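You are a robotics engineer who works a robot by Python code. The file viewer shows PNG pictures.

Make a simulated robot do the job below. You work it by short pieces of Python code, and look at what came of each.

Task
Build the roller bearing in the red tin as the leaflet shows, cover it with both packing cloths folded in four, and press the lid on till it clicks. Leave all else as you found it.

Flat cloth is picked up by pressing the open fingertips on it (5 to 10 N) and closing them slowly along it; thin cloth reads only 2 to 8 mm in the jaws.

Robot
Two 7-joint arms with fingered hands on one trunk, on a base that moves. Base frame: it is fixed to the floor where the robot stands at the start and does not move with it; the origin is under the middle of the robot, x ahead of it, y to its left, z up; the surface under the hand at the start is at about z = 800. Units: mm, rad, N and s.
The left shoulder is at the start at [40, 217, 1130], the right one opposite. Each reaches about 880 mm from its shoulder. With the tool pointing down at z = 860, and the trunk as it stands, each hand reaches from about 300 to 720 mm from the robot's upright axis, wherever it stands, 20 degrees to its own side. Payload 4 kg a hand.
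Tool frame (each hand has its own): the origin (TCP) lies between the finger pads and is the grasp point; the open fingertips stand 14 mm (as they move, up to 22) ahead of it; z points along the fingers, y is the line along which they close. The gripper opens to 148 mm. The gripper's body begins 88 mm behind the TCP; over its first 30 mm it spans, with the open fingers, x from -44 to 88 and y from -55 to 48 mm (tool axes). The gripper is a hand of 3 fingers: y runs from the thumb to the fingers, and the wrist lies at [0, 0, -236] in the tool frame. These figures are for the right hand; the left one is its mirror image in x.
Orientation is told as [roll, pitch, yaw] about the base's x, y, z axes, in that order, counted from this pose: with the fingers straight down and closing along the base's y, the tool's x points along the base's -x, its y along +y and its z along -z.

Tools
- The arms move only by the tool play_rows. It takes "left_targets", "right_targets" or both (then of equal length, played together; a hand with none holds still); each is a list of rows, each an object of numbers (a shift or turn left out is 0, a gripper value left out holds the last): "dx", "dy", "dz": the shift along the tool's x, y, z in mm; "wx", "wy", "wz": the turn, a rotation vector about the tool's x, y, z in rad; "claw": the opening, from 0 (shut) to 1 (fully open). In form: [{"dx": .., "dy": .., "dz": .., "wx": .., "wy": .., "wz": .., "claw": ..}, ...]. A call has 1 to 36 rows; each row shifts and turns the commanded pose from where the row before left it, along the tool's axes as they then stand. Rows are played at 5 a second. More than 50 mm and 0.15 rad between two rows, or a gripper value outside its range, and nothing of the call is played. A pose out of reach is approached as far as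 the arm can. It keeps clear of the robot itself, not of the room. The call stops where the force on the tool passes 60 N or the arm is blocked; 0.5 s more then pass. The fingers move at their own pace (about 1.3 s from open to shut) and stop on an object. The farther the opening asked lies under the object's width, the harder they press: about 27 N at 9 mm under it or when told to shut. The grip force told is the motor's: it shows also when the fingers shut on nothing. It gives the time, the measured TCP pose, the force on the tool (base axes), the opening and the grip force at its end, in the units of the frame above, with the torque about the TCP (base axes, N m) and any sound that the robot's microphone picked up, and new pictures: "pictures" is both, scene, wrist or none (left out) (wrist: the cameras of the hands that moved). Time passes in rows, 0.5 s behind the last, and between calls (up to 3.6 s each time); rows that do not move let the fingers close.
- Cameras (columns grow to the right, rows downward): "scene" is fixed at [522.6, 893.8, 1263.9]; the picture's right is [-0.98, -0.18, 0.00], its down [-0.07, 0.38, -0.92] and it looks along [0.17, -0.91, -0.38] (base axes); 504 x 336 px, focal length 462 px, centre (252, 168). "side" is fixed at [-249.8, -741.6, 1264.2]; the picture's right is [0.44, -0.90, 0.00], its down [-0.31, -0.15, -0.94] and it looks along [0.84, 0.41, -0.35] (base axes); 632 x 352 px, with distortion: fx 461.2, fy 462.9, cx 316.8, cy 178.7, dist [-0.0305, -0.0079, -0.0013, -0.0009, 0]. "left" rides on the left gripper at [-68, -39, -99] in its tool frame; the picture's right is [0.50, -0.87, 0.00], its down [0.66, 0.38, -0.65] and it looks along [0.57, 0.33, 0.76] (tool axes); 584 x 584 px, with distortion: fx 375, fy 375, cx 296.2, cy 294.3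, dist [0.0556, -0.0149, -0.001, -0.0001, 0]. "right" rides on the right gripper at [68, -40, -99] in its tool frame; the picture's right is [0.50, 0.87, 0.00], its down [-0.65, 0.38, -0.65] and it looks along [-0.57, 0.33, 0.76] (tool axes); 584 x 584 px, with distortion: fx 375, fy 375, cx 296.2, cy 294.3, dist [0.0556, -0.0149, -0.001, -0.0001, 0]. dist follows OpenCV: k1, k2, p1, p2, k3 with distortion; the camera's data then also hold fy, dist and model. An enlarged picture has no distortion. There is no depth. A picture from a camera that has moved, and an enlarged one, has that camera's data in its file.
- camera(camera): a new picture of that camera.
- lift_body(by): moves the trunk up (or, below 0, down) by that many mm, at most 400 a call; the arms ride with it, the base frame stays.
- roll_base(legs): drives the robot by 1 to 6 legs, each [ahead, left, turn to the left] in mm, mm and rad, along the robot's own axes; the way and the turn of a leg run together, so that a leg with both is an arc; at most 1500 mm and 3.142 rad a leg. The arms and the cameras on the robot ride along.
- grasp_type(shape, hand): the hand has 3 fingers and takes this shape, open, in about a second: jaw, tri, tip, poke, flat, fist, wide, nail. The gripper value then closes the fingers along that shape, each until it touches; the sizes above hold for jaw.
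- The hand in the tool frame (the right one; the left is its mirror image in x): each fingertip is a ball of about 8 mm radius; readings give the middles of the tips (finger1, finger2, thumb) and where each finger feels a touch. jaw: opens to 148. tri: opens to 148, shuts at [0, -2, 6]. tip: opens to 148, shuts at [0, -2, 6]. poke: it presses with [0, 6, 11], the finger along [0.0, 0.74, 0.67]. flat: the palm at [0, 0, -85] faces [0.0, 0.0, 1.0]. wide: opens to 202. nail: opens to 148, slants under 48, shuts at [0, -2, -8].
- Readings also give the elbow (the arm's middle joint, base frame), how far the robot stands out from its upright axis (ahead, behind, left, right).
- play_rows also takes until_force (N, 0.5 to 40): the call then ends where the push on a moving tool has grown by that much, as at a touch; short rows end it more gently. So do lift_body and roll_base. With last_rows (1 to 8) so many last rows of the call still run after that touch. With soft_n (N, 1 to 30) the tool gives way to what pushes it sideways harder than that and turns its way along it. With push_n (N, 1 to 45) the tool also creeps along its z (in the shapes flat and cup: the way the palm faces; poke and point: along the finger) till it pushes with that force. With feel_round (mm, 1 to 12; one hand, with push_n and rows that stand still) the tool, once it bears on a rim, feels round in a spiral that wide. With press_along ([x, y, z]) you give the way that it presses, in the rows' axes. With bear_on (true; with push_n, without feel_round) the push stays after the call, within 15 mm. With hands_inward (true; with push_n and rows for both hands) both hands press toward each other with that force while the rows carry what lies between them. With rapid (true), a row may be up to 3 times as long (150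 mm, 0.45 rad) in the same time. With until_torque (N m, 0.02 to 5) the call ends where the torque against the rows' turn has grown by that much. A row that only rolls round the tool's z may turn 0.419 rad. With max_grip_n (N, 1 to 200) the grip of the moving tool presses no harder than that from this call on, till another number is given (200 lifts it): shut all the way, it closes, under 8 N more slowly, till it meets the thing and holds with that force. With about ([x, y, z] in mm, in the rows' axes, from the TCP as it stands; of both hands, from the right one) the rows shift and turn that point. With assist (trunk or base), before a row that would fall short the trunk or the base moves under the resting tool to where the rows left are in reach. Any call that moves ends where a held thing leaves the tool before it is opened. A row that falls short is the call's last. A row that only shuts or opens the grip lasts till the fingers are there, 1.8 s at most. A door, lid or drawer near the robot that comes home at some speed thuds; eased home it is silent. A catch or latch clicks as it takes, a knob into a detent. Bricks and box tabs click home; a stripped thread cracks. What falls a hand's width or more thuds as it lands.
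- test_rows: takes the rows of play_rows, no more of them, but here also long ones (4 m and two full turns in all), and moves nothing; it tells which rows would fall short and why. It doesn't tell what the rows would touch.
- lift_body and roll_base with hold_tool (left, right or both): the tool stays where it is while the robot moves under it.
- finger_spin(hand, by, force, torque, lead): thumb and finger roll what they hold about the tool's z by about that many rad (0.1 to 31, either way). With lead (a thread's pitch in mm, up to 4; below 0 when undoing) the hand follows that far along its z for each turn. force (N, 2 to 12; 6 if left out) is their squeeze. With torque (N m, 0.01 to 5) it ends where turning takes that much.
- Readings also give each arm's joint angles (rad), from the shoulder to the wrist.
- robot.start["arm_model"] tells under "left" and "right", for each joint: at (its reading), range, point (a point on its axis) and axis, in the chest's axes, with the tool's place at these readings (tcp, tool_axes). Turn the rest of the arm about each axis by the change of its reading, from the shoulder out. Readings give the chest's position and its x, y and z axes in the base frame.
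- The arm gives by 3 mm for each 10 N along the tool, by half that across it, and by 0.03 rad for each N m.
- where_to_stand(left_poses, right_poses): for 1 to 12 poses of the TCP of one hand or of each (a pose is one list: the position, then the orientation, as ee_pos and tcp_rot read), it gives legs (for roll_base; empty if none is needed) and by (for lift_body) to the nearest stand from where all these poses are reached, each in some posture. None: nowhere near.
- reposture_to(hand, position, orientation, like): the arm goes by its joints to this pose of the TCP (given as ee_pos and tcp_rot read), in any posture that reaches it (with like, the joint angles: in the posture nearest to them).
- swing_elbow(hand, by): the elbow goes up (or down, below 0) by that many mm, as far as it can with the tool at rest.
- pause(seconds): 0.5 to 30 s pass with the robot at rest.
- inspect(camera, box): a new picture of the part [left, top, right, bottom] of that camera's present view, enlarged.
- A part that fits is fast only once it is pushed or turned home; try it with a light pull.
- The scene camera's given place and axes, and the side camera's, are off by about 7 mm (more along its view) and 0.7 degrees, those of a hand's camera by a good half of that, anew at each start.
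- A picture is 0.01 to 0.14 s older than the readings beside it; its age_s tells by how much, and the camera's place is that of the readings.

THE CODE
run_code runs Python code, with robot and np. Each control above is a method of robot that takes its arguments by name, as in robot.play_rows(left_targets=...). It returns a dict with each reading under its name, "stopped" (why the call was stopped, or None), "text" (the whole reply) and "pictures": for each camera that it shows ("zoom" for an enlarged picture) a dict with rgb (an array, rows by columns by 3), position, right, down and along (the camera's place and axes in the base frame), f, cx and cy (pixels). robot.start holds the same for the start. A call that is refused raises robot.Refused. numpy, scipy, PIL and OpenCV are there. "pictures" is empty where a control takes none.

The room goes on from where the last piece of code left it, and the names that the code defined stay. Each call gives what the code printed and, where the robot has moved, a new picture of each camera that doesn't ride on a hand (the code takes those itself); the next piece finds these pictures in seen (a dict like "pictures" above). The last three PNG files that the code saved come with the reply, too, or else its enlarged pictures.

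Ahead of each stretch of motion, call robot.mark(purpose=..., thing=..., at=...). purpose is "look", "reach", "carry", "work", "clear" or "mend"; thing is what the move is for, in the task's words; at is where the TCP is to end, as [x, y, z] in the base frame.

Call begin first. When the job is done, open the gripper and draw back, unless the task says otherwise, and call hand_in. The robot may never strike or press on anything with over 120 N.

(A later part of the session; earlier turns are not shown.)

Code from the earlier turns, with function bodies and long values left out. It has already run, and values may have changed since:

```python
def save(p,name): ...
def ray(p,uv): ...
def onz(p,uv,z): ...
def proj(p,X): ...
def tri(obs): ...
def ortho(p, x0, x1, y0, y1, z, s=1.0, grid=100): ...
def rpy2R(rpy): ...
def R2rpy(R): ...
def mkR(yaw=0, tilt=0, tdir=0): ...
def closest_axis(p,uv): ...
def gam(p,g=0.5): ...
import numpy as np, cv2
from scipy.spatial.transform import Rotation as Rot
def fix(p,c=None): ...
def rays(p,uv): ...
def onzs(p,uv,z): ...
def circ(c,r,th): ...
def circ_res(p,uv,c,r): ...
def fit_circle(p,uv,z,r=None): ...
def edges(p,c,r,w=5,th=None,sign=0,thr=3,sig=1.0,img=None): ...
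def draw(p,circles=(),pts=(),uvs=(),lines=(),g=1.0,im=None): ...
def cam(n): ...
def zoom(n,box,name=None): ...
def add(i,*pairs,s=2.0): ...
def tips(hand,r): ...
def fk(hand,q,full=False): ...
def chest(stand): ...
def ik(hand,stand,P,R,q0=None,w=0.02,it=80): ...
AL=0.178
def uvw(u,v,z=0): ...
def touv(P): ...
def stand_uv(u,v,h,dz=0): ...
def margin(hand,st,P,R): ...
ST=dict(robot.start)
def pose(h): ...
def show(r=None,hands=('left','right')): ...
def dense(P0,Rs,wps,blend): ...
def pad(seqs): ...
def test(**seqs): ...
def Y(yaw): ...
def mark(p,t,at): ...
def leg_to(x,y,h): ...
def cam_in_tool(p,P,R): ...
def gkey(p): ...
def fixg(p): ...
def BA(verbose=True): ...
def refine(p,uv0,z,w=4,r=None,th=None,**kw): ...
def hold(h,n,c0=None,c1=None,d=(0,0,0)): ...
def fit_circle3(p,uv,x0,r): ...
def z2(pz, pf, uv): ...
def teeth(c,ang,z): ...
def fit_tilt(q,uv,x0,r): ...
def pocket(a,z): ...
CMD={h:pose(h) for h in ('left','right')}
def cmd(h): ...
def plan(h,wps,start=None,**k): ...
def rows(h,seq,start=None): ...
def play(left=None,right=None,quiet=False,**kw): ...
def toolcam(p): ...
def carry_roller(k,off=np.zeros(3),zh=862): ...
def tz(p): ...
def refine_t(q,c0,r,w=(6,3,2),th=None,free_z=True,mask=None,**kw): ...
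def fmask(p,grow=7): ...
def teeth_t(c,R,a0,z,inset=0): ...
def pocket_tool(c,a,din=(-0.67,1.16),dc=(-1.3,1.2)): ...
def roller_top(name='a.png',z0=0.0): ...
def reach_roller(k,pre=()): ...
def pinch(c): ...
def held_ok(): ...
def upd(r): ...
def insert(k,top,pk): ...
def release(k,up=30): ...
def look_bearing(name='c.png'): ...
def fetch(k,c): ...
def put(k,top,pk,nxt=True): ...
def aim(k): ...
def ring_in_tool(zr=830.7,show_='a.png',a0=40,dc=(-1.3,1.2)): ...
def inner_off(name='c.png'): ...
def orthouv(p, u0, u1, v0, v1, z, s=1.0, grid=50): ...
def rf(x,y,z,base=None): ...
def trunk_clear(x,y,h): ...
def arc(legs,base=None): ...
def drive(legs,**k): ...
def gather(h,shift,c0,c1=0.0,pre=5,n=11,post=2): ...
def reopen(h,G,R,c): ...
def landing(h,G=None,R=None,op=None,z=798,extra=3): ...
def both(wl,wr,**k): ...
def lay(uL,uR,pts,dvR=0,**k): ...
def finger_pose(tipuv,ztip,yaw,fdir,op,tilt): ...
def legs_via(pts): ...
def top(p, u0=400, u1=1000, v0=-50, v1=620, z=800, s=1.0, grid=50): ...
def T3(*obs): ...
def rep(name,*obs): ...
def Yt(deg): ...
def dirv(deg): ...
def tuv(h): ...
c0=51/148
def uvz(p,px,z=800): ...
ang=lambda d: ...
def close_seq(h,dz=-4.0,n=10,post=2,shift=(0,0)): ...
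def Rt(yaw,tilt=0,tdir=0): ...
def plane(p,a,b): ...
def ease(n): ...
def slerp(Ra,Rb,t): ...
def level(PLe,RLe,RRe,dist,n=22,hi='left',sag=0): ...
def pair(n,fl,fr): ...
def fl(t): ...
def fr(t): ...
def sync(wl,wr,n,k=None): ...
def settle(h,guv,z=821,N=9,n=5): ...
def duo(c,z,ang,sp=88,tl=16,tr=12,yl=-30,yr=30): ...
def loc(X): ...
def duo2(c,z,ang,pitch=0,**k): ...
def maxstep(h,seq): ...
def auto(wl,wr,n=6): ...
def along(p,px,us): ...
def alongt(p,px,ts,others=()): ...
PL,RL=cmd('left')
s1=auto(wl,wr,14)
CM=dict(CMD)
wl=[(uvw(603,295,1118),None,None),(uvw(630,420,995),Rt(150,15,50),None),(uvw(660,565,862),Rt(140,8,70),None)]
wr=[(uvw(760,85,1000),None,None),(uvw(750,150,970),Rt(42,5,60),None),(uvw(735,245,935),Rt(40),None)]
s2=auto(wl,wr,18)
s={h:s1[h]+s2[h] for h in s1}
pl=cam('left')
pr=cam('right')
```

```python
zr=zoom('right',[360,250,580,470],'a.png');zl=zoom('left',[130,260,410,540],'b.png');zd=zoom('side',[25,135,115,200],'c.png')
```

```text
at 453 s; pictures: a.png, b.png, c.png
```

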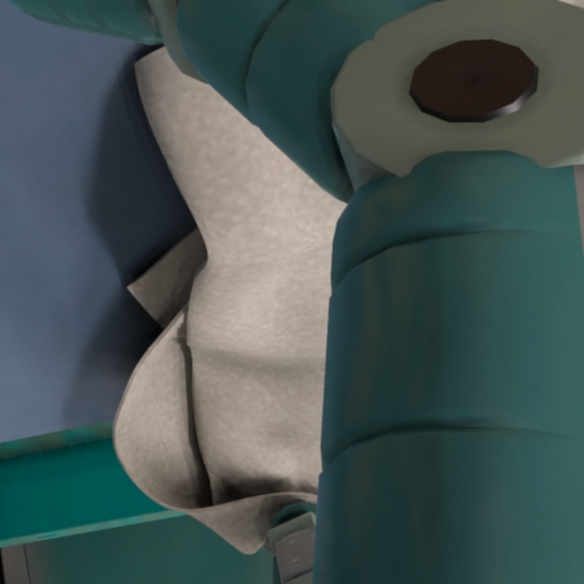

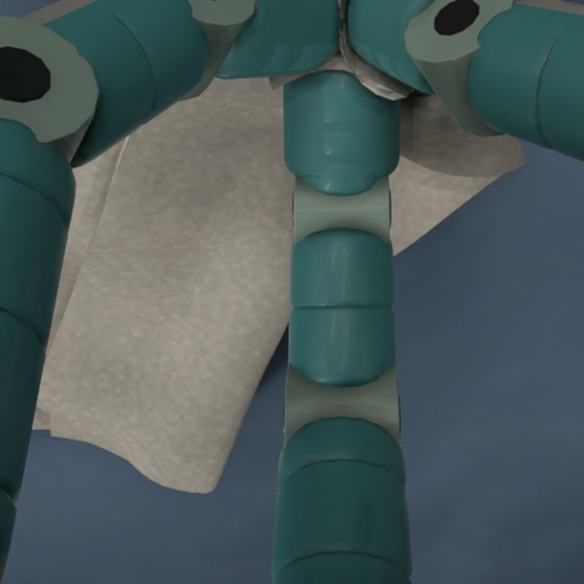

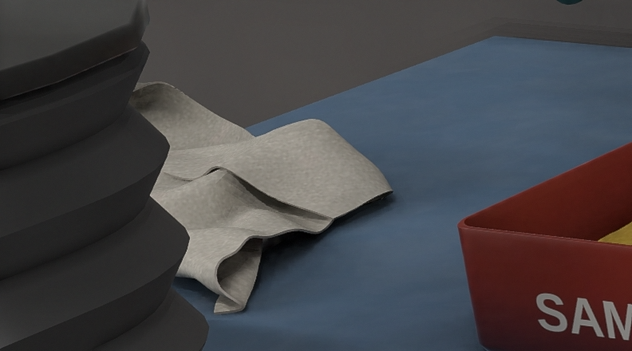

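```python
rep('f1',(zr,(136,62)),(zl,(213,490)),(zd,(392,192)))
rep('c1',(zl,(50,435)),(zd,(333,220)))
rep('hump',(zr,(207,258)),(zd,(318,120)))
print('peek',uvz(zr,(128,287),801),uvz(zr,(197,228),801),uvz(zr,(162,325),801))
print(uvz(zl,(527,160),801),uvz(zl,(527,160),830),uvz(zl,(395,255),810))
save(np.hstack([top(pr,480,780,280,620,805,0.6,20),top(pl,480,780,280,620,805,0.6,20)]),'a.png')
zr2=zoom('right',[390,320,480,410],'b.png');zl2=zoom('left',[300,290,400,390],'c.png')
```

```text
f1 uv [683.8 359. ] z 810.3 res [[1.2, 5.2], [-13.9, -23.8], [10.9, -12.4]]
c1 uv [631.3 359.5] z 804.5 res [[-0.5, -0.9], [0.5, -0.5]]
hump uv [679.3 405.7] z 842.7 res [[0.3, 0.4], [0.2, 0.2]]
peek [701.16  464.086] [674.768 441.805] [692.949 489.947]
[740.043 513.169] [720.315 533.496] [712.564 476.533]
at 453 s; pictures: a.png, b.png, c.png
```

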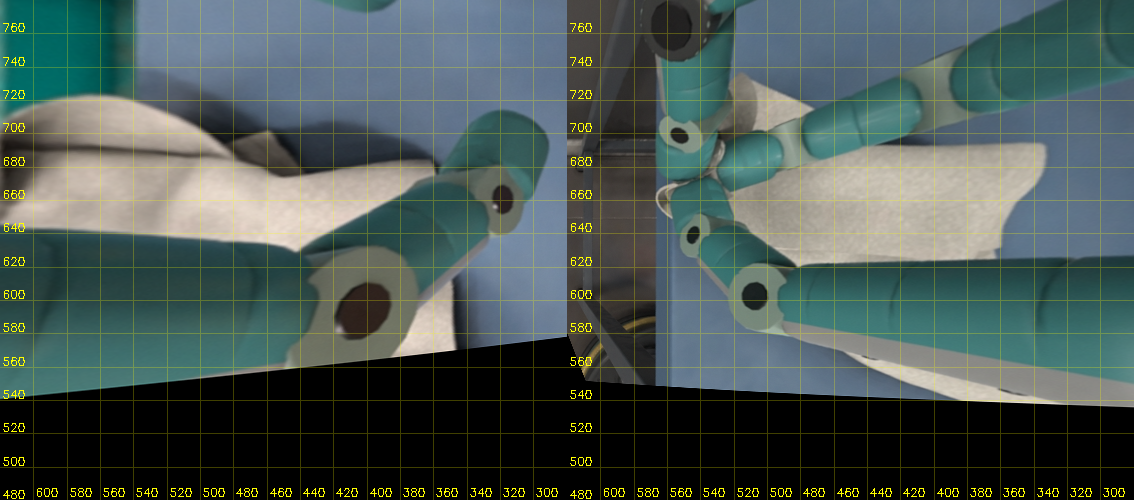

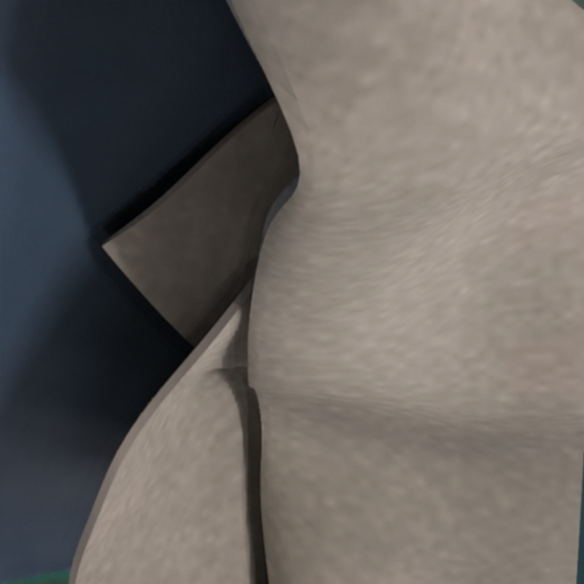

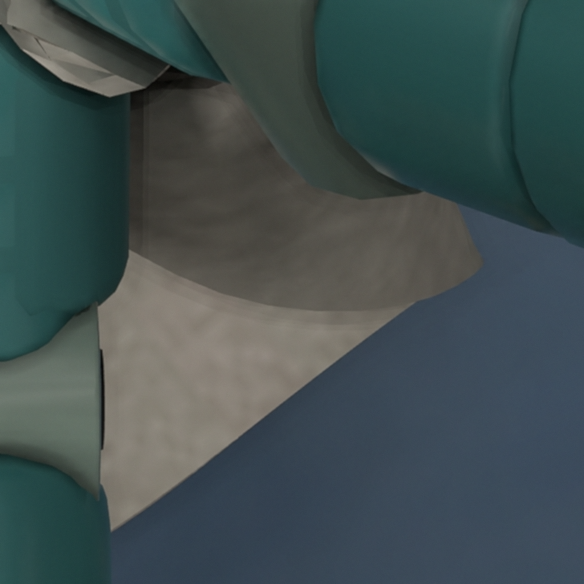

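```python
for h in CMD: CMD[h]=(pose(h)[0],CMD[h][1])
wl=[(uvw(610,560,890),None,None),(uvw(555,535,900),Rt(125,3,70),None)]
wr=[(uvw(735,290,925),None,None),(uvw(730,360,900),Rt(72),None)]
s=auto(wl,wr,10);test(**s)
mark('work','grey packing cloth: uncover the second corner',s['left'][-1][0])
r=play(**s)
pl=cam('left');save(pl,'a.png');pr=cam('right');save(pr,'b.png')
save(np.hstack([top(pr,480,780,280,620,801,0.6,20),top(pl,480,780,280,620,801,0.6,20)]),'c.png')
```

```text
10 rows: every row is in reach
left fingertips at the last pose, as now bent (base frame): [[445.0, 628.0, 898.0], [455.0, 616.0, 899.0], [460.0, 632.0, 898.0]]
right fingertips at the last pose, as now bent (base frame): [[633.0, 458.0, 893.0], [640.0, 515.0, 893.0], [686.0, 480.0, 893.0]]
t 456.1 stopped None base [116.2, 316.3, 0.181] chest [120.0, 318.7, 1131.8] []
  left [453.2, 624.1, 901.2] [-0.038, -0.027, 2.364] F [-0.1, 0.0, 0.3] T [0.01, 0.02, -0.01] w 15.2 gf 18.3 q [2.044, 0.843, -2.164, 2.253, -1.925, 1.475, 1.492] elb [305.6, 830.2, 1235.7]
  right [653.9, 485.4, 898.7] [-0.001, 0.002, 1.439] F [0.3, -0.7, 0.2] T [0.02, -0.02, 0.03] w 49.5 gf 0.1 q [1.566, -0.054, -1.538, 1.049, 2.176, -1.944, -1.094] elb [543.8, 225.7, 1129.7]
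   meas-cmd left [ 1.7 -0.7  1.2]
   meas-cmd right [-0.8  1.8 -1.3]
at 456 s; pictures: scene, side, a.png, b.png, c.png
```

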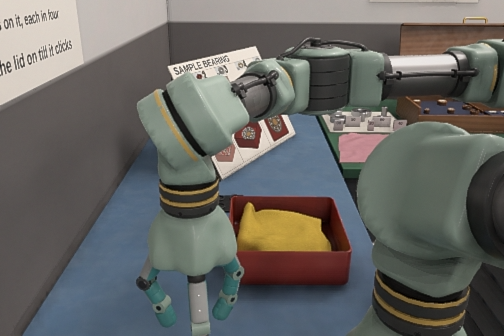

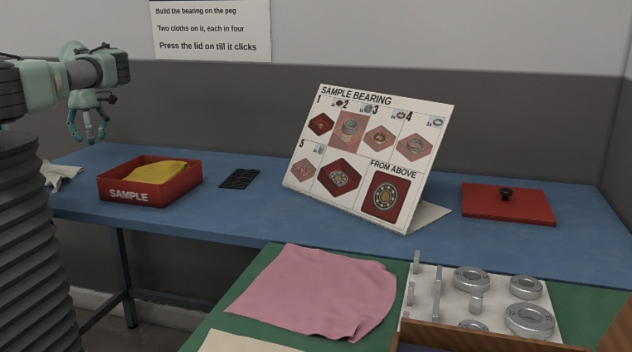

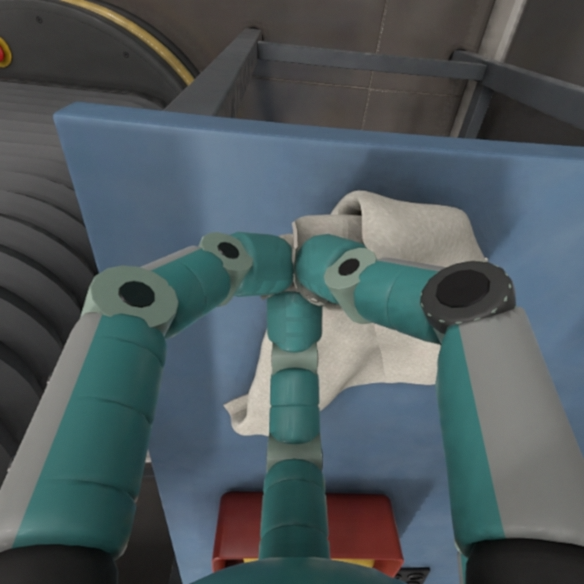

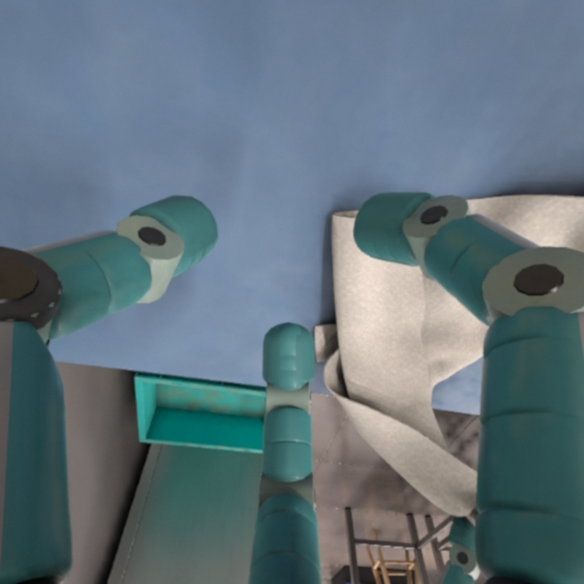

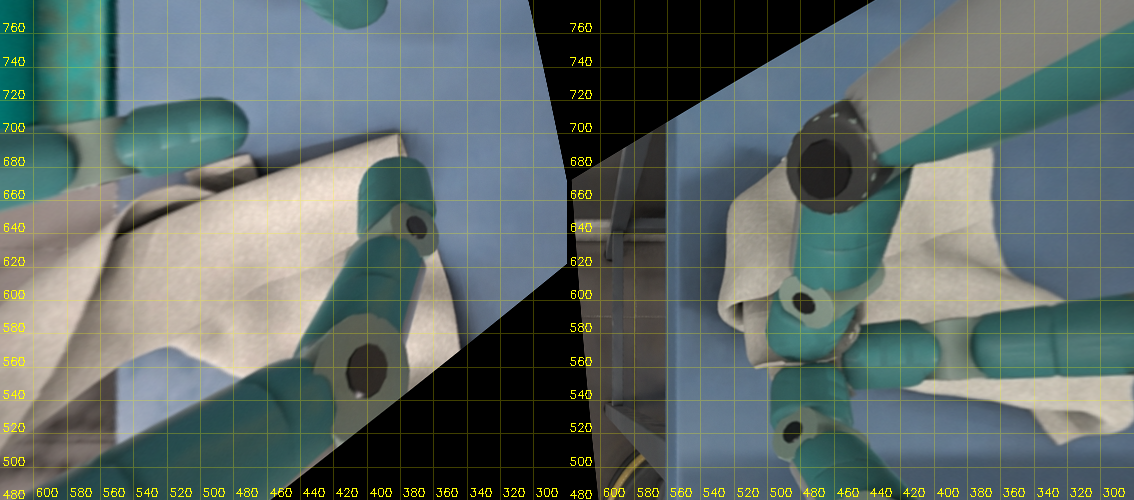

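```python
zr=zoom('right',[290,290,410,410],'a.png');zr2=zoom('right',[300,180,560,440],'b.png');zd=zoom('side',[25,135,115,200],'c.png')
print(uvz(pr,(316,326),801),uvz(pr,(336,323),801),uvz(pr,(316,362),801))
```

```text
[686.716 470.448] [673.385 464.458] [676.768 509.709]
at 456 s; pictures: a.png, b.png, c.png
```

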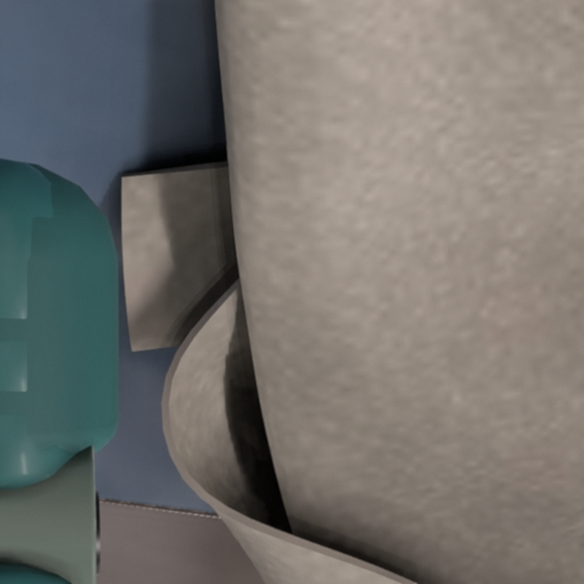

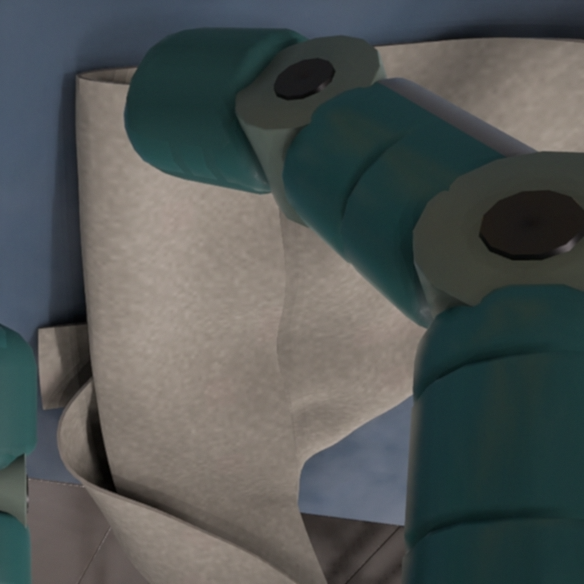

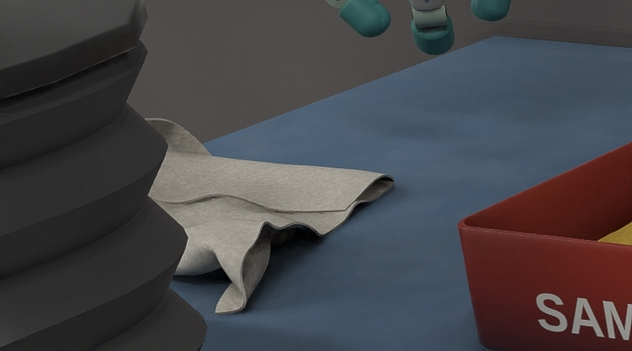

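```python
st=stand_uv(164,330,AL+np.radians(16))
lg=legs_via([st[:3]]);c=np.array([trunk_clear(*q) for q in arc(lg)]);print(lg,c.min(0))
print([round(margin('right',st,uvw(u,v,815),Rt(110))) for u,v in [(718,446),(800,410),(740,450)]],round(margin('left',st,uvw(556,535,900),Rt(125))))
mark('reach','second corner of the grey packing cloth',uvw(718,446,816))
r=upd(robot.roll_base(legs=lg,hold_tool='both'));show(r)
for h in CMD: CMD[h]=(pose(h)[0],CMD[h][1])
print(touv(ST['robot x, y, heading']),tuv('left'),tuv('right'),[np.round(Rot.from_matrix(CMD[h][1].T@pose(h)[1]).as_rotvec(),3) for h in CMD])
pr=cam('right');save(pr,'a.png');print(uvz(pr,(316,326),801))
```

```text
[[-0.7837946274138785, 39.9042825615189, 0.2762526803190927]] [ 18.723 453.955]
[556, 607, 576] 410
t 459.1 stopped None base [103.1, 352.5, 0.46] chest [106.1, 354.8, 1133.8] []
  left [454.9, 623.0, 901.0] [-0.041, -0.032, 2.359] F [-0.6, 0.1, 0.3] T [0.0, 0.0, 0.01] w 15.2 gf 17.8 q [1.923, 0.393, -2.018, 1.99, -1.829, 1.433, 1.421] elb [290.6, 812.3, 1242.6]
  right [655.7, 482.5, 898.4] [0.002, -0.002, 1.436] F [-0.6, 0.5, -0.8] T [-0.01, -0.01, 0.01] w 49.5 gf 0.1 q [1.588, 0.461, -1.587, 1.499, 2.194, -1.895, -0.906] elb [599.1, 205.4, 1139.2]
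[163.885 328.675] [558.  532.6 901. ] [730.8 358.8 898.4] [array([-0.002, -0.002,  0.001]), array([-0.002, -0.002, -0.001])]
[685.452 468.054]
at 459 s; pictures: scene, side, a.png
```

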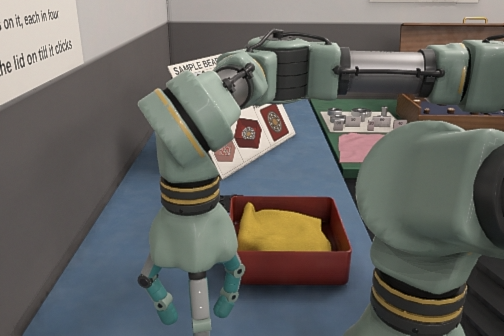

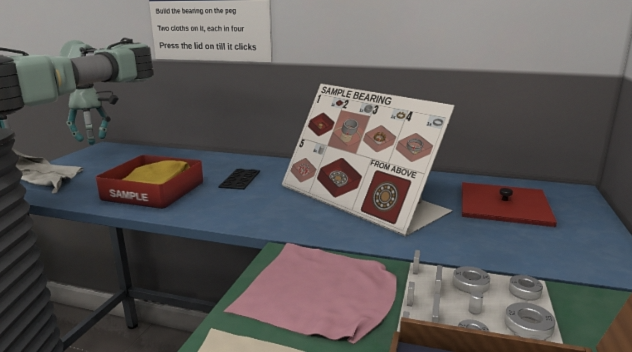

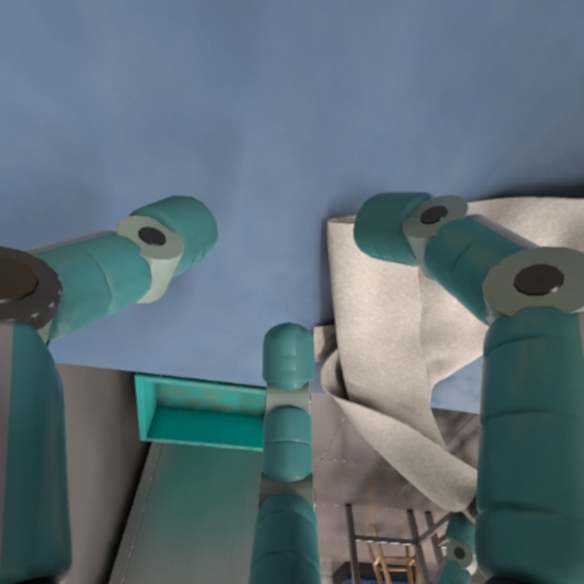

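```python
tipC=np.array([679,477.]);gC=tipC-58*dirv(160)
wr=[(uvw(742,425,880),Rt(110),0.55),(uvw(gC[0]+14,gC[1]-4,832),Rt(130),100/148)]
seq=plan('right',wr);test(right=seq)
r=play(right=seq)
pr=cam('right');t=min(tips('right',ST),key=lambda x:touv(x)[0]);print(touv(t),t[2])
zr=zoom('right',[200,280,400,480]);save(draw(fixg(zr),pts=[np.r_[t[:2],801],uvw(*tipC,801)]),'a.png')
```

```text
11 rows: every row is in reach
right fingertips at the last pose, as now bent (base frame): [[664.0, 547.0, 827.0], [620.0, 584.0, 827.0], [674.0, 604.0, 827.0]]
t 462.2 stopped None base [103.1, 352.5, 0.46] chest [107.1, 354.9, 1133.5] []
  right [652.7, 578.9, 834.7] [0.003, -0.009, 2.45] F [-0.4, -0.1, -0.3] T [-0.01, 0.04, 0.01] w 99.3 gf 0.0 q [1.367, 0.161, -1.377, 1.108, 1.972, -1.976, -1.995] elb [570.1, 308.2, 1064.2]
   meas-cmd right [-2.8  0.5  2.7]
[691.033 473.3  ] 829.5303468786869
at 462 s; pictures: scene, side, a.png
```

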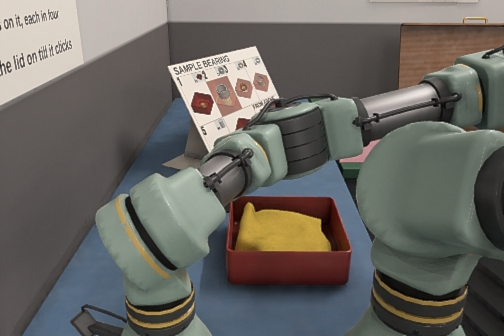

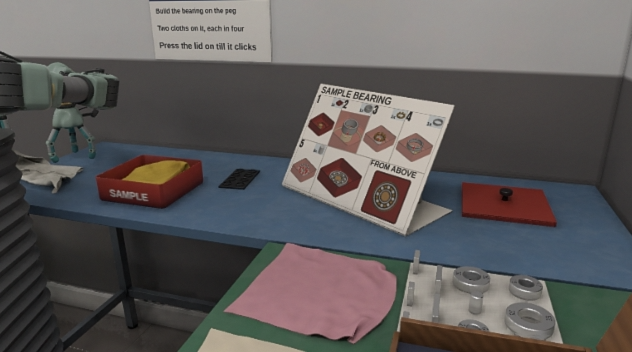

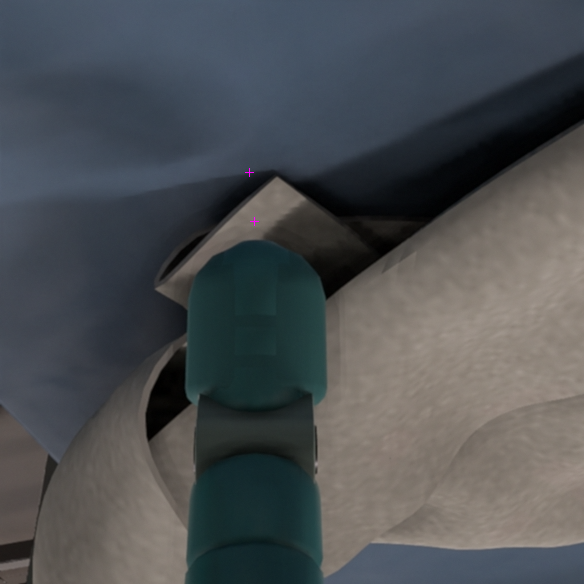

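```python
CMD['right']=(pose('right')[0],CMD['right'][1]);P,R=cmd('right')
d=np.array([677,477])-np.array(touv(t))
mark('work','grey packing cloth: draw the second corner out',P+uvw(d[0]+65,d[1]-40,-20))
r=play(right=[(P+uvw(*(d*0.4),-4),R,None),(P+uvw(*(d*0.8),-7),R,None),(P+uvw(*d,-10),R,None)]+[(P+uvw(*d,-10-3*k),R,None) for k in range(1,7)],until_force=3,quiet=True)
P,R=cmd('right');print(tuv('right'))
seq=[(P,R,None)]*3+plan('right',[(P+uvw(62,-42,0),None,None)],v=9,acc=4)
r=play(right=seq,push_n=7)
print(tuv('right'))
pr=cam('right');save(pr,'a.png');pl=cam('left');save(pl,'b.png');zd=zoom('side',[25,135,115,200],'c.png')
```

```text
[732.1 457.6 816. ]
t 467.9 stopped None base [103.1, 352.5, 0.46] chest [106.1, 355.2, 1135.1] [('right_touch', [[55.6, 27.1, 15.2], None, None])]
  right [705.6, 550.1, 815.6] [0.004, -0.011, 2.452] F [-1.4, 0.5, 8.3] T [0.02, 0.34, -0.04] w 100.5 gf 0.1 q [1.339, 0.164, -1.318, 0.899, 1.899, -1.939, -2.232] elb [569.7, 304.6, 1060.0]
   meas-cmd right [0. 0. 0.]
[791.9 416.5 815.6]
at 468 s; pictures: scene, side, a.png, b.png, c.png
```

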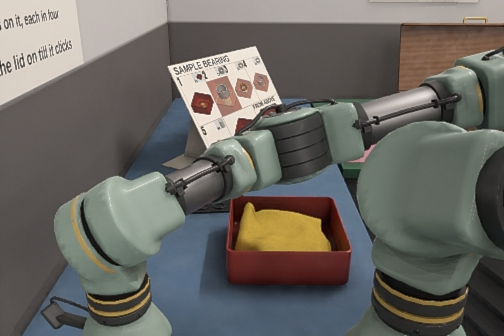

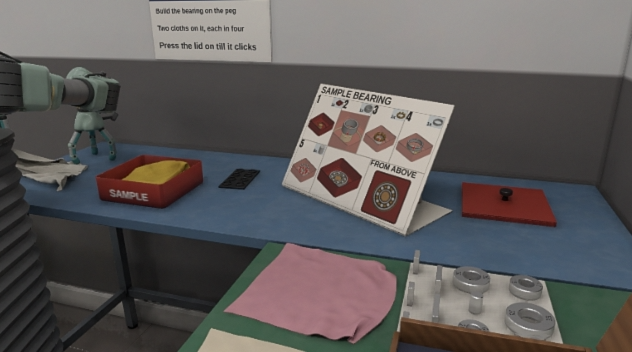

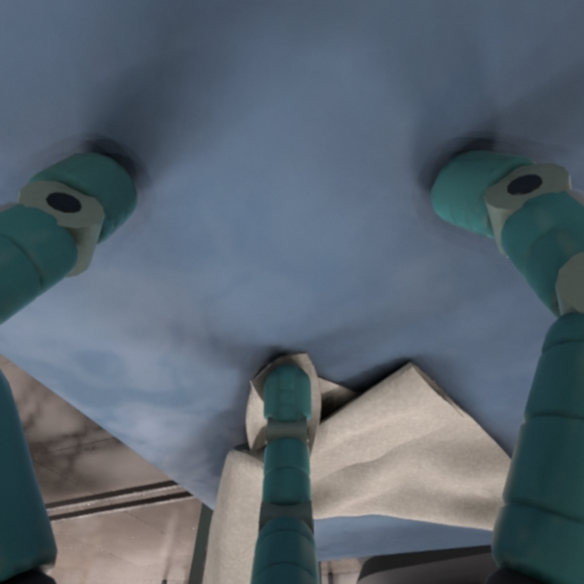

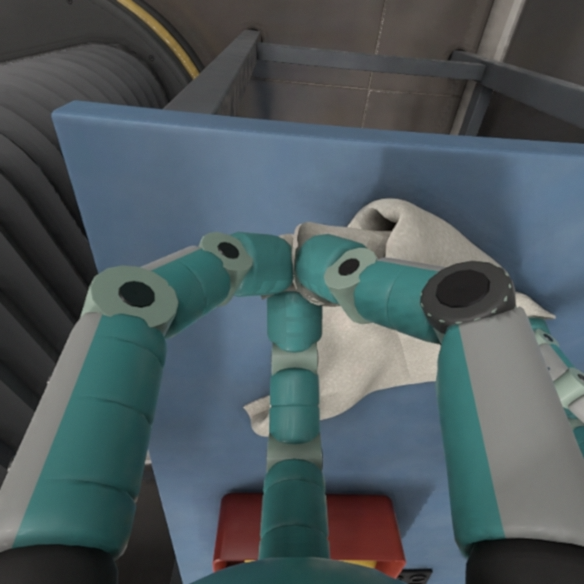

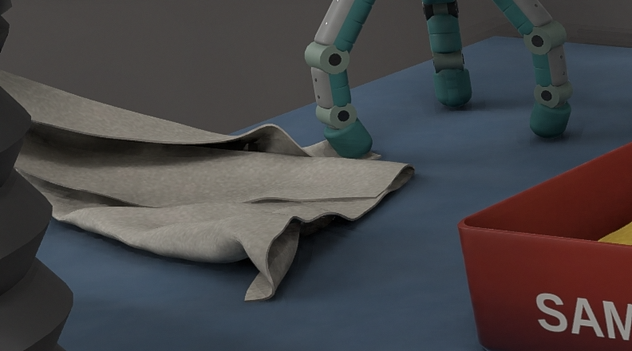

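```python
P,R=cmd('right')
mark('reach','second corner of the grey packing cloth',uvw(718,455,816))
wr=[(P+uvw(-3,2,22),None,None),(uvw(735,440,865),Rt(100),0.42),(uvw(722,448,858),Rt(85),46/148)]
seq=plan('right',wr,blend=20);test(right=seq)
r=play(right=seq)
pr=cam('right');save(pr,'a.png');save(top(pr,620,800,360,560,803,0.35,20),'b.png');zd=zoom('side',[45,150,105,190],'c.png')
```

```text
10 rows: every row is in reach
right fingertips at the last pose, as now bent (base frame): [[608.0, 516.0, 848.0], [599.0, 617.0, 848.0], [690.0, 573.0, 848.0]]
t 470.5 stopped None base [103.1, 352.5, 0.46] chest [106.8, 353.8, 1133.8] []
  right [631.1, 568.5, 854.1] [-0.007, 0.003, 1.66] F [-0.6, -1.1, 0.3] T [0.0, -0.02, -0.03] w 44.8 gf 0.0 q [1.456, 0.215, -1.501, 1.272, 2.061, -1.925, -1.1] elb [577.4, 289.6, 1093.4]
   meas-cmd right [-0.2 -0.3 -3.9]
at 470 s; pictures: scene, side, a.png, b.png, c.png
```

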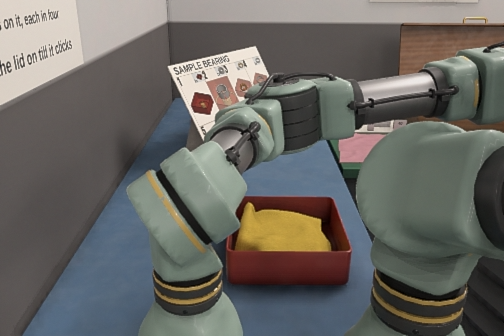

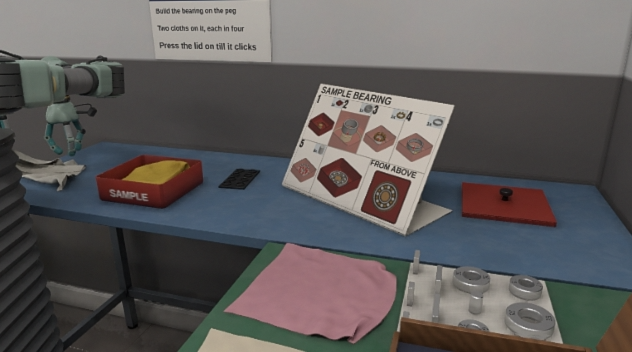

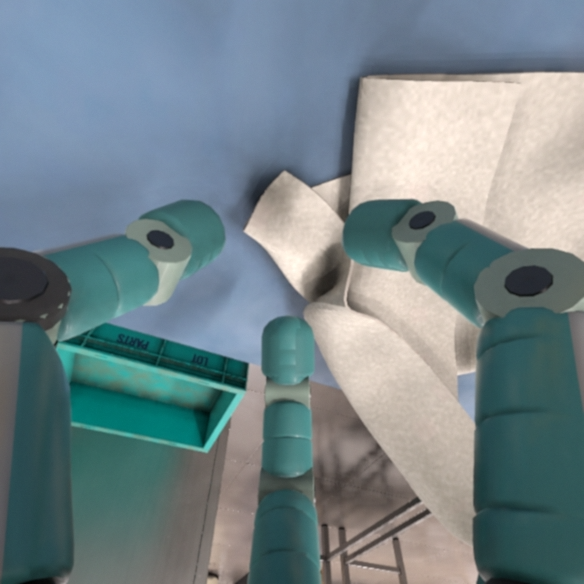

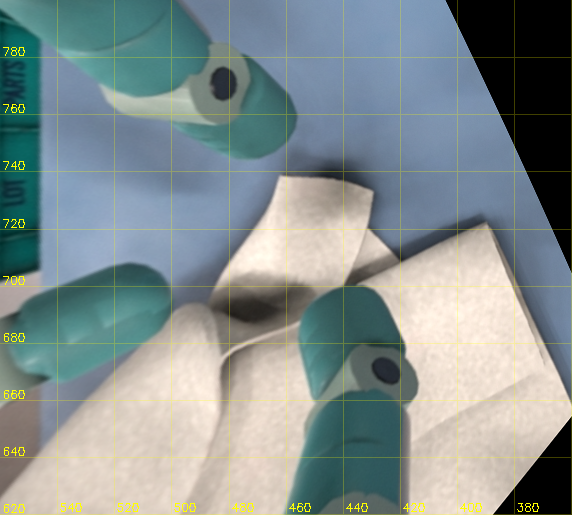

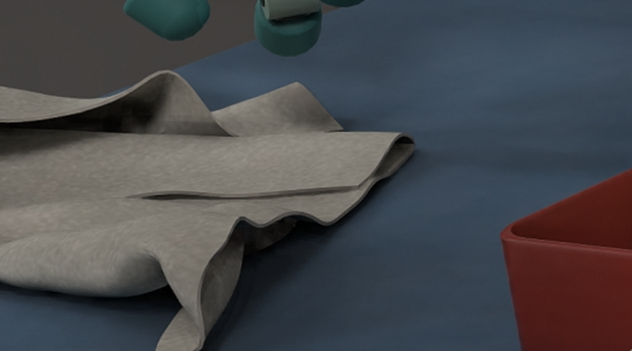

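```python
for a in [(285,171),(245,231)]:
    for b in [(298,82),(343,130)]: rep(str((a,b)),(pr,a),(zd,b))
zr=zoom('right',[220,140,420,340],'a.png');zd2=zoom('side',[60,155,90,175],'b.png');pl=cam('left');zl=zoom('left',[330,170,580,420],'c.png')
```

```text
((285, 171), (298, 82)) uv [728.1 433.1] z 816.2 res [[6.5, 27.4], [30.8, 6.4]]
((285, 171), (343, 130)) uv [731.4 432. ] z 799.2 res [[0.7, 3.0], [3.6, 0.8]]
((245, 231), (298, 82)) uv [738.6 456.2] z 813.2 res [[0.3, 1.6], [1.9, 0.6]]
((245, 231), (343, 130)) uv [742.5 456. ] z 797.3 res [[-4.1, -20.9], [-26.5, -9.1]]
at 470 s; pictures: a.png, b.png, c.png
```

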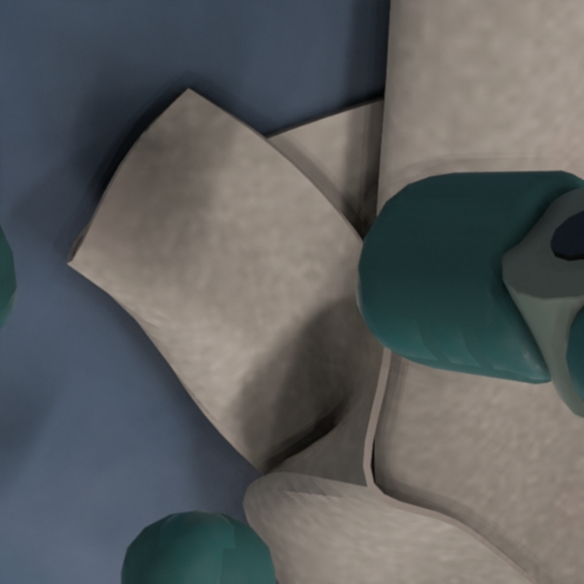

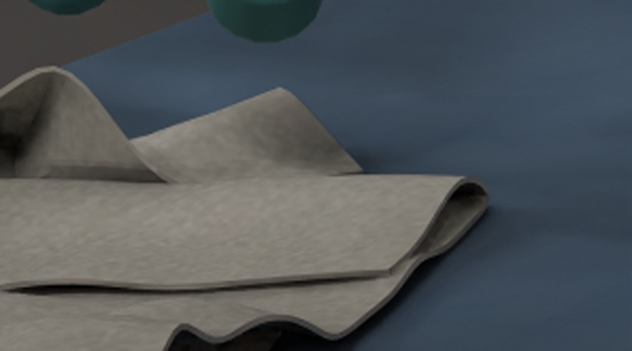

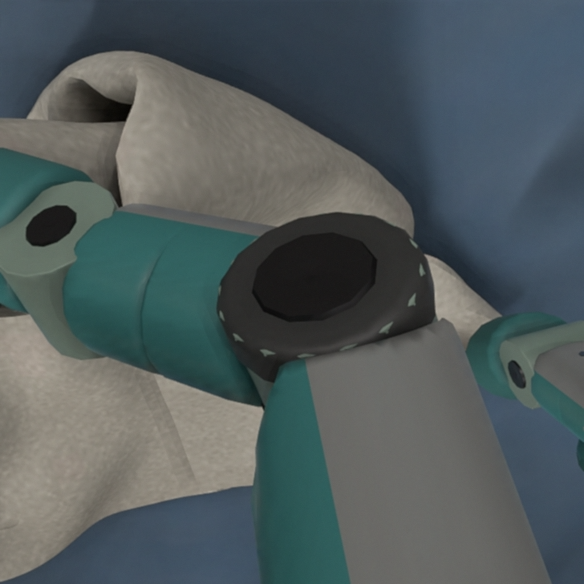

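```python
CMD['right']=(pose('right')[0],CMD['right'][1])
gC=np.array([728,446.])
seq=plan('right',[(uvw(gC[0]+5,gC[1]-1,845),Rt(135),38/148),(uvw(gC[0]+4,gC[1]-1,834),Rt(138),None)],blend=10,v=15,acc=8)
r=play(right=seq)
pr=cam('right');zr=zoom('right',[150,130,450,430]);save(draw(fixg(zr),pts=landing('right',G=uvw(*gC,820),z=802,extra=0)),'a.png')
```

```text
t 472.9 stopped None base [103.1, 352.5, 0.46] chest [106.9, 353.8, 1133.8] []
  right [643.0, 566.6, 834.6] [0.001, 0.006, 2.583] F [-0.4, 0.0, 0.1] T [0.02, 0.02, 0.01] w 39.1 gf 0.0 q [1.34, 0.195, -1.344, 1.211, 1.967, -2.035, -2.039] elb [570.5, 293.8, 1058.2]
   meas-cmd right [ 1.4 -1.   0.6]
at 473 s; pictures: scene, side, a.png
```

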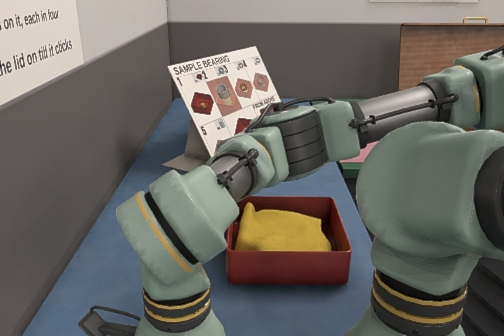

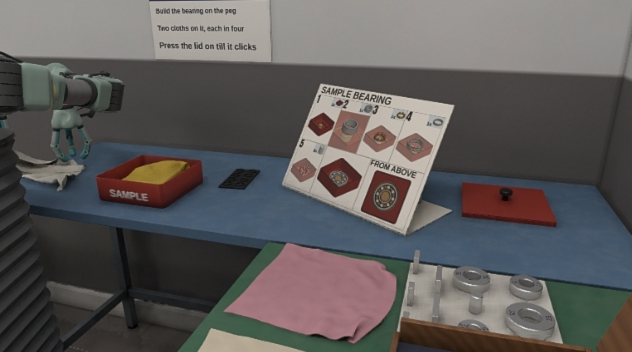

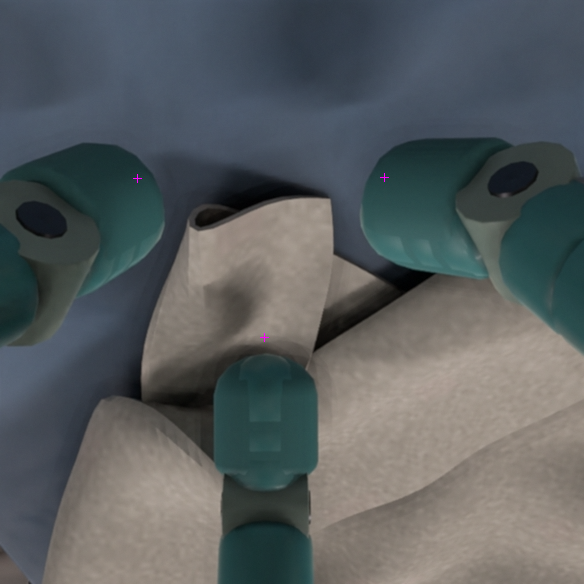

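```python
mark('work','pinch the second corner of the grey packing cloth',uvw(726,448,814))
settle('right',(726,448),z=821,N=8)
pr=cam('right');save(pr,'b.png')
r=play(right=close_seq('right',dz=-3.2,n=8),push_n=7,max_grip_n=18)
print(tuv('right'),ST['right_fingertips'])
pr=cam('right');save(pr,'a.png');zd=zoom('side',[45,150,105,190],'c.png')
```

```text
t 475.2 stopped None base [103.1, 352.4, 0.46] chest [105.4, 353.9, 1134.6] []
  right [634.1, 571.0, 814.5] [0.0, -0.002, 2.583] F [-1.4, -0.1, 8.8] T [0.05, 0.24, -0.01] w 39.7 gf 0.1 q [1.302, 0.185, -1.344, 1.211, 1.923, -2.004, -2.049] elb [568.9, 296.0, 1043.3]
   meas-cmd right [0. 0. 0.]
[725.2 449.7 814.5]
t 478.8 stopped None base [103.1, 352.5, 0.46] chest [105.8, 354.0, 1134.5] [('right_touch', [None, None, [-2.2, -10.6, 12.3]])]
  right [635.8, 570.7, 812.6] [-0.004, 0.007, 2.582] F [1.5, 0.5, 7.5] T [0.01, -0.03, 0.03] w 17.3 gf 18.1 q [1.297, 0.187, -1.346, 1.216, 1.908, -1.997, -2.049] elb [564.7, 296.3, 1042.1]
   meas-cmd right [0. 0. 0.]
[726.8 449.1 812.6] [[7.8, 2.2, 2.5], [-7.1, 4.3, 1.1], [-0.1, -11.4, 2.7]]
at 481 s; pictures: scene, side, b.png, a.png, c.png
```

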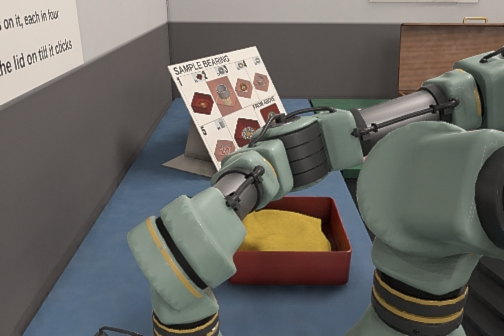

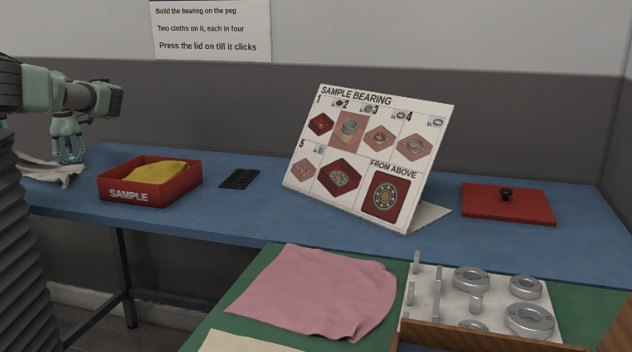

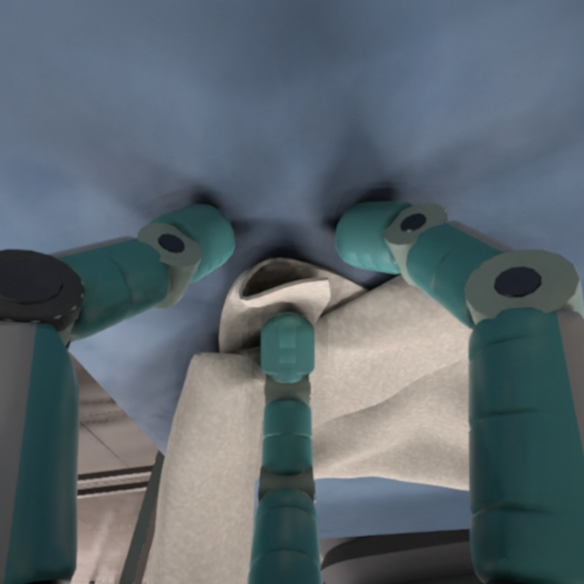

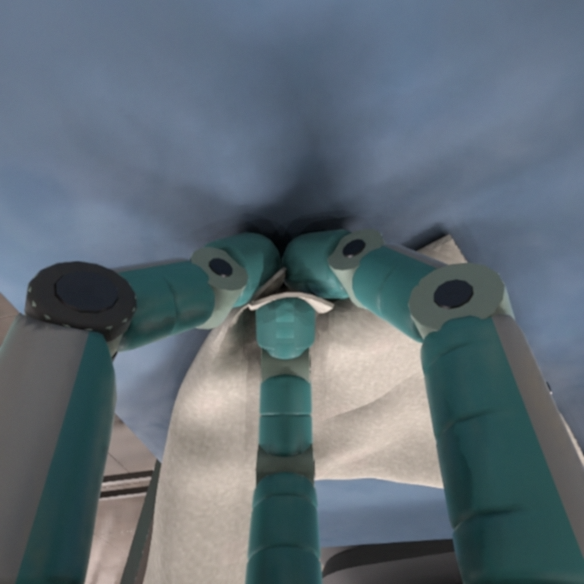

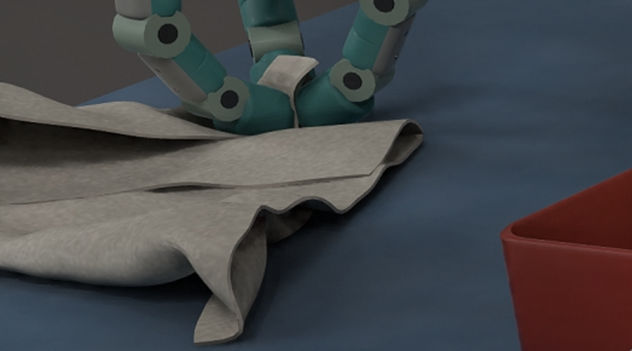

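```python
for h in CMD: CMD[h]=(pose(h)[0],CMD[h][1])
PL,RL=cmd('left');PR,RR=cmd('right')
wl=[(uvw(570,528,905),None,None),(uvw(620,510,980),Rt(115,5,0),None),(uvw(695,480,1100),Rt(102,12,0),None)]
wr=[(PR+uvw(0,-4,40),None,None),(uvw(722,365,965),Rt(105,5,0),None),(uvw(695,297,1100),Rt(70,12,0),None)]
s=auto(wl,wr,19);print([round(np.linalg.norm(a[0]-b[0])) for a,b in zip(s['left'],s['right'])])
test(**s)
mark('work','spread the grey packing cloth',s['right'][-1][0])
r=play(**s)
pr=cam('right');save(pr,'a.png');pl=cam('left');save(pl,'b.png');zd=zoom('side',[0,40,220,200],'c.png')
```

```text
[203, 196, 189, 181, 176, 173, 173, 174, 177, 178, 178, 177, 177, 178, 178, 179, 181, 182, 183]
19 rows: every row is in reach
left fingertips at the last pose, as now bent (base frame): [[594.0, 601.0, 1096.0], [598.0, 586.0, 1098.0], [608.0, 599.0, 1099.0]]
right fingertips at the last pose, as now bent (base frame): [[627.0, 407.0, 1092.0], [630.0, 422.0, 1094.0], [642.0, 413.0, 1095.0]]
t 489.3 stopped None base [103.1, 352.5, 0.46] chest [108.5, 354.6, 1134.5] []
  left [598.1, 596.5, 1099.6] [-0.202, 0.043, 1.959] F [-0.9, 0.2, -0.4] T [-0.01, 0.03, 0.0] w 15.2 gf 17.8 q [2.162, 0.166, -1.883, 1.358, -1.609, 1.648, 0.543] elb [306.4, 727.9, 1331.7]
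  right [630.1, 415.4, 1095.8] [-0.193, -0.071, 1.412] F [-0.3, -0.2, -0.5] T [-0.01, 0.04, 0.03] w 16.7 gf 17.9 q [2.066, 0.62, -1.644, 1.778, 2.489, -2.051, -0.681] elb [562.1, 126.3, 1281.9]
   meas-cmd left [-0.9  1.  -0.4]
   meas-cmd right [-1.3  0.  -4.2]
at 491 s; pictures: scene, side, a.png, b.png, c.png
```

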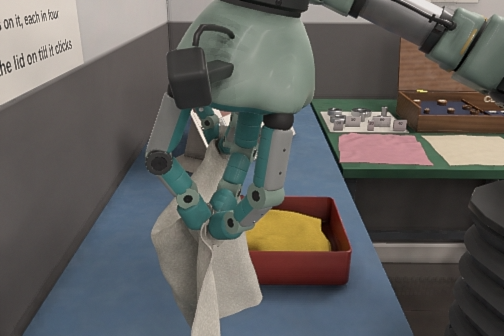

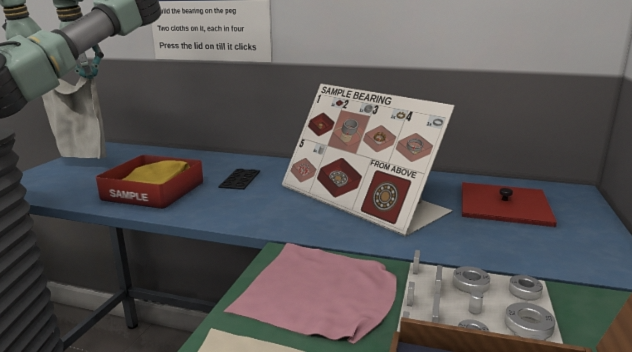

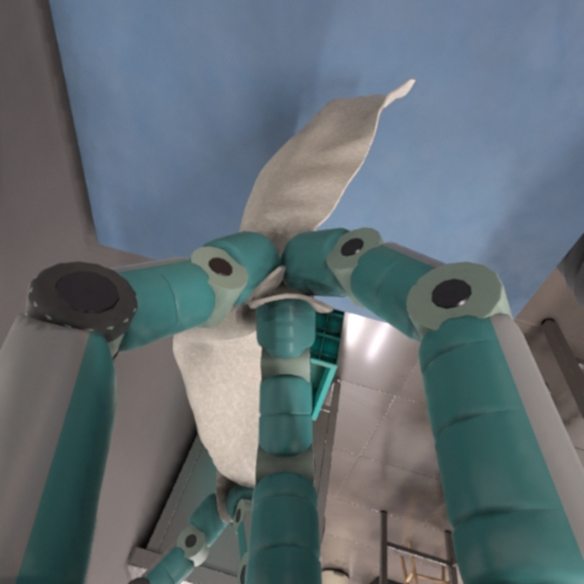

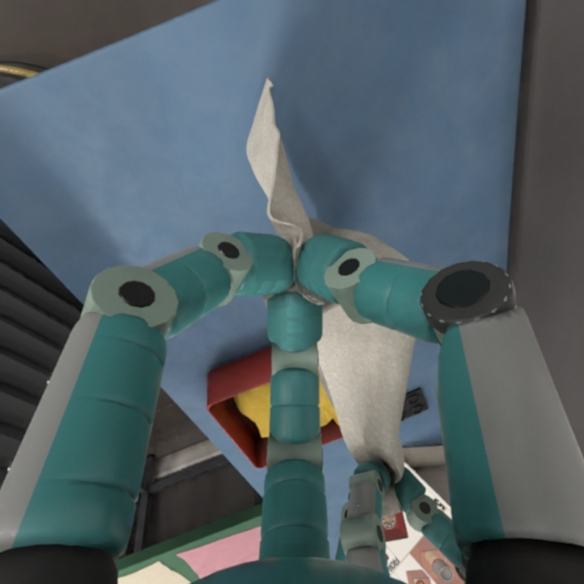

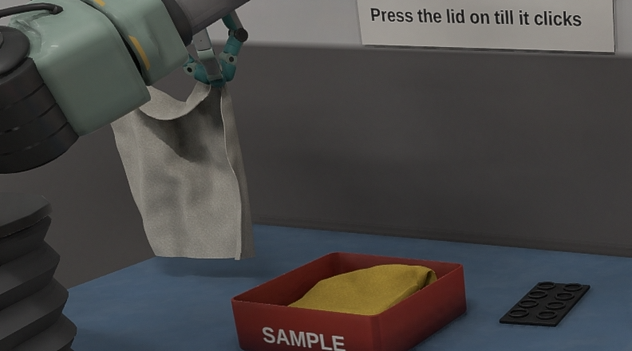

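```python
CMD['right']=(pose('right')[0],CMD['right'][1]);P,R=cmd('right')
r=play(right=[(P+uvw(0,-5*k,0),R,None) for k in range(1,10)],until_force=1.5)
print(tuv('left'),tuv('right'))
pr=cam('right');save(pr,'a.png');pl=cam('left');save(pl,'b.png');zd=zoom('side',[20,55,160,175],'c.png')
```

```text
t 493.4 stopped None base [103.1, 352.5, 0.46] chest [108.7, 354.1, 1134.5] []
  right [638.4, 370.8, 1096.8] [-0.193, -0.071, 1.412] F [0.3, 0.8, -1.0] T [0.0, 0.0, 0.03] w 16.7 gf 17.8 q [2.079, 0.737, -1.646, 1.84, 2.501, -2.079, -0.721] elb [561.9, 86.9, 1275.1]
   meas-cmd right [ 0.3 -0.3  1. ]
[ 694.4  480.6 1099.5] [ 694.   251.9 1096.8]
at 494 s; pictures: scene, side, a.png, b.png, c.png
```

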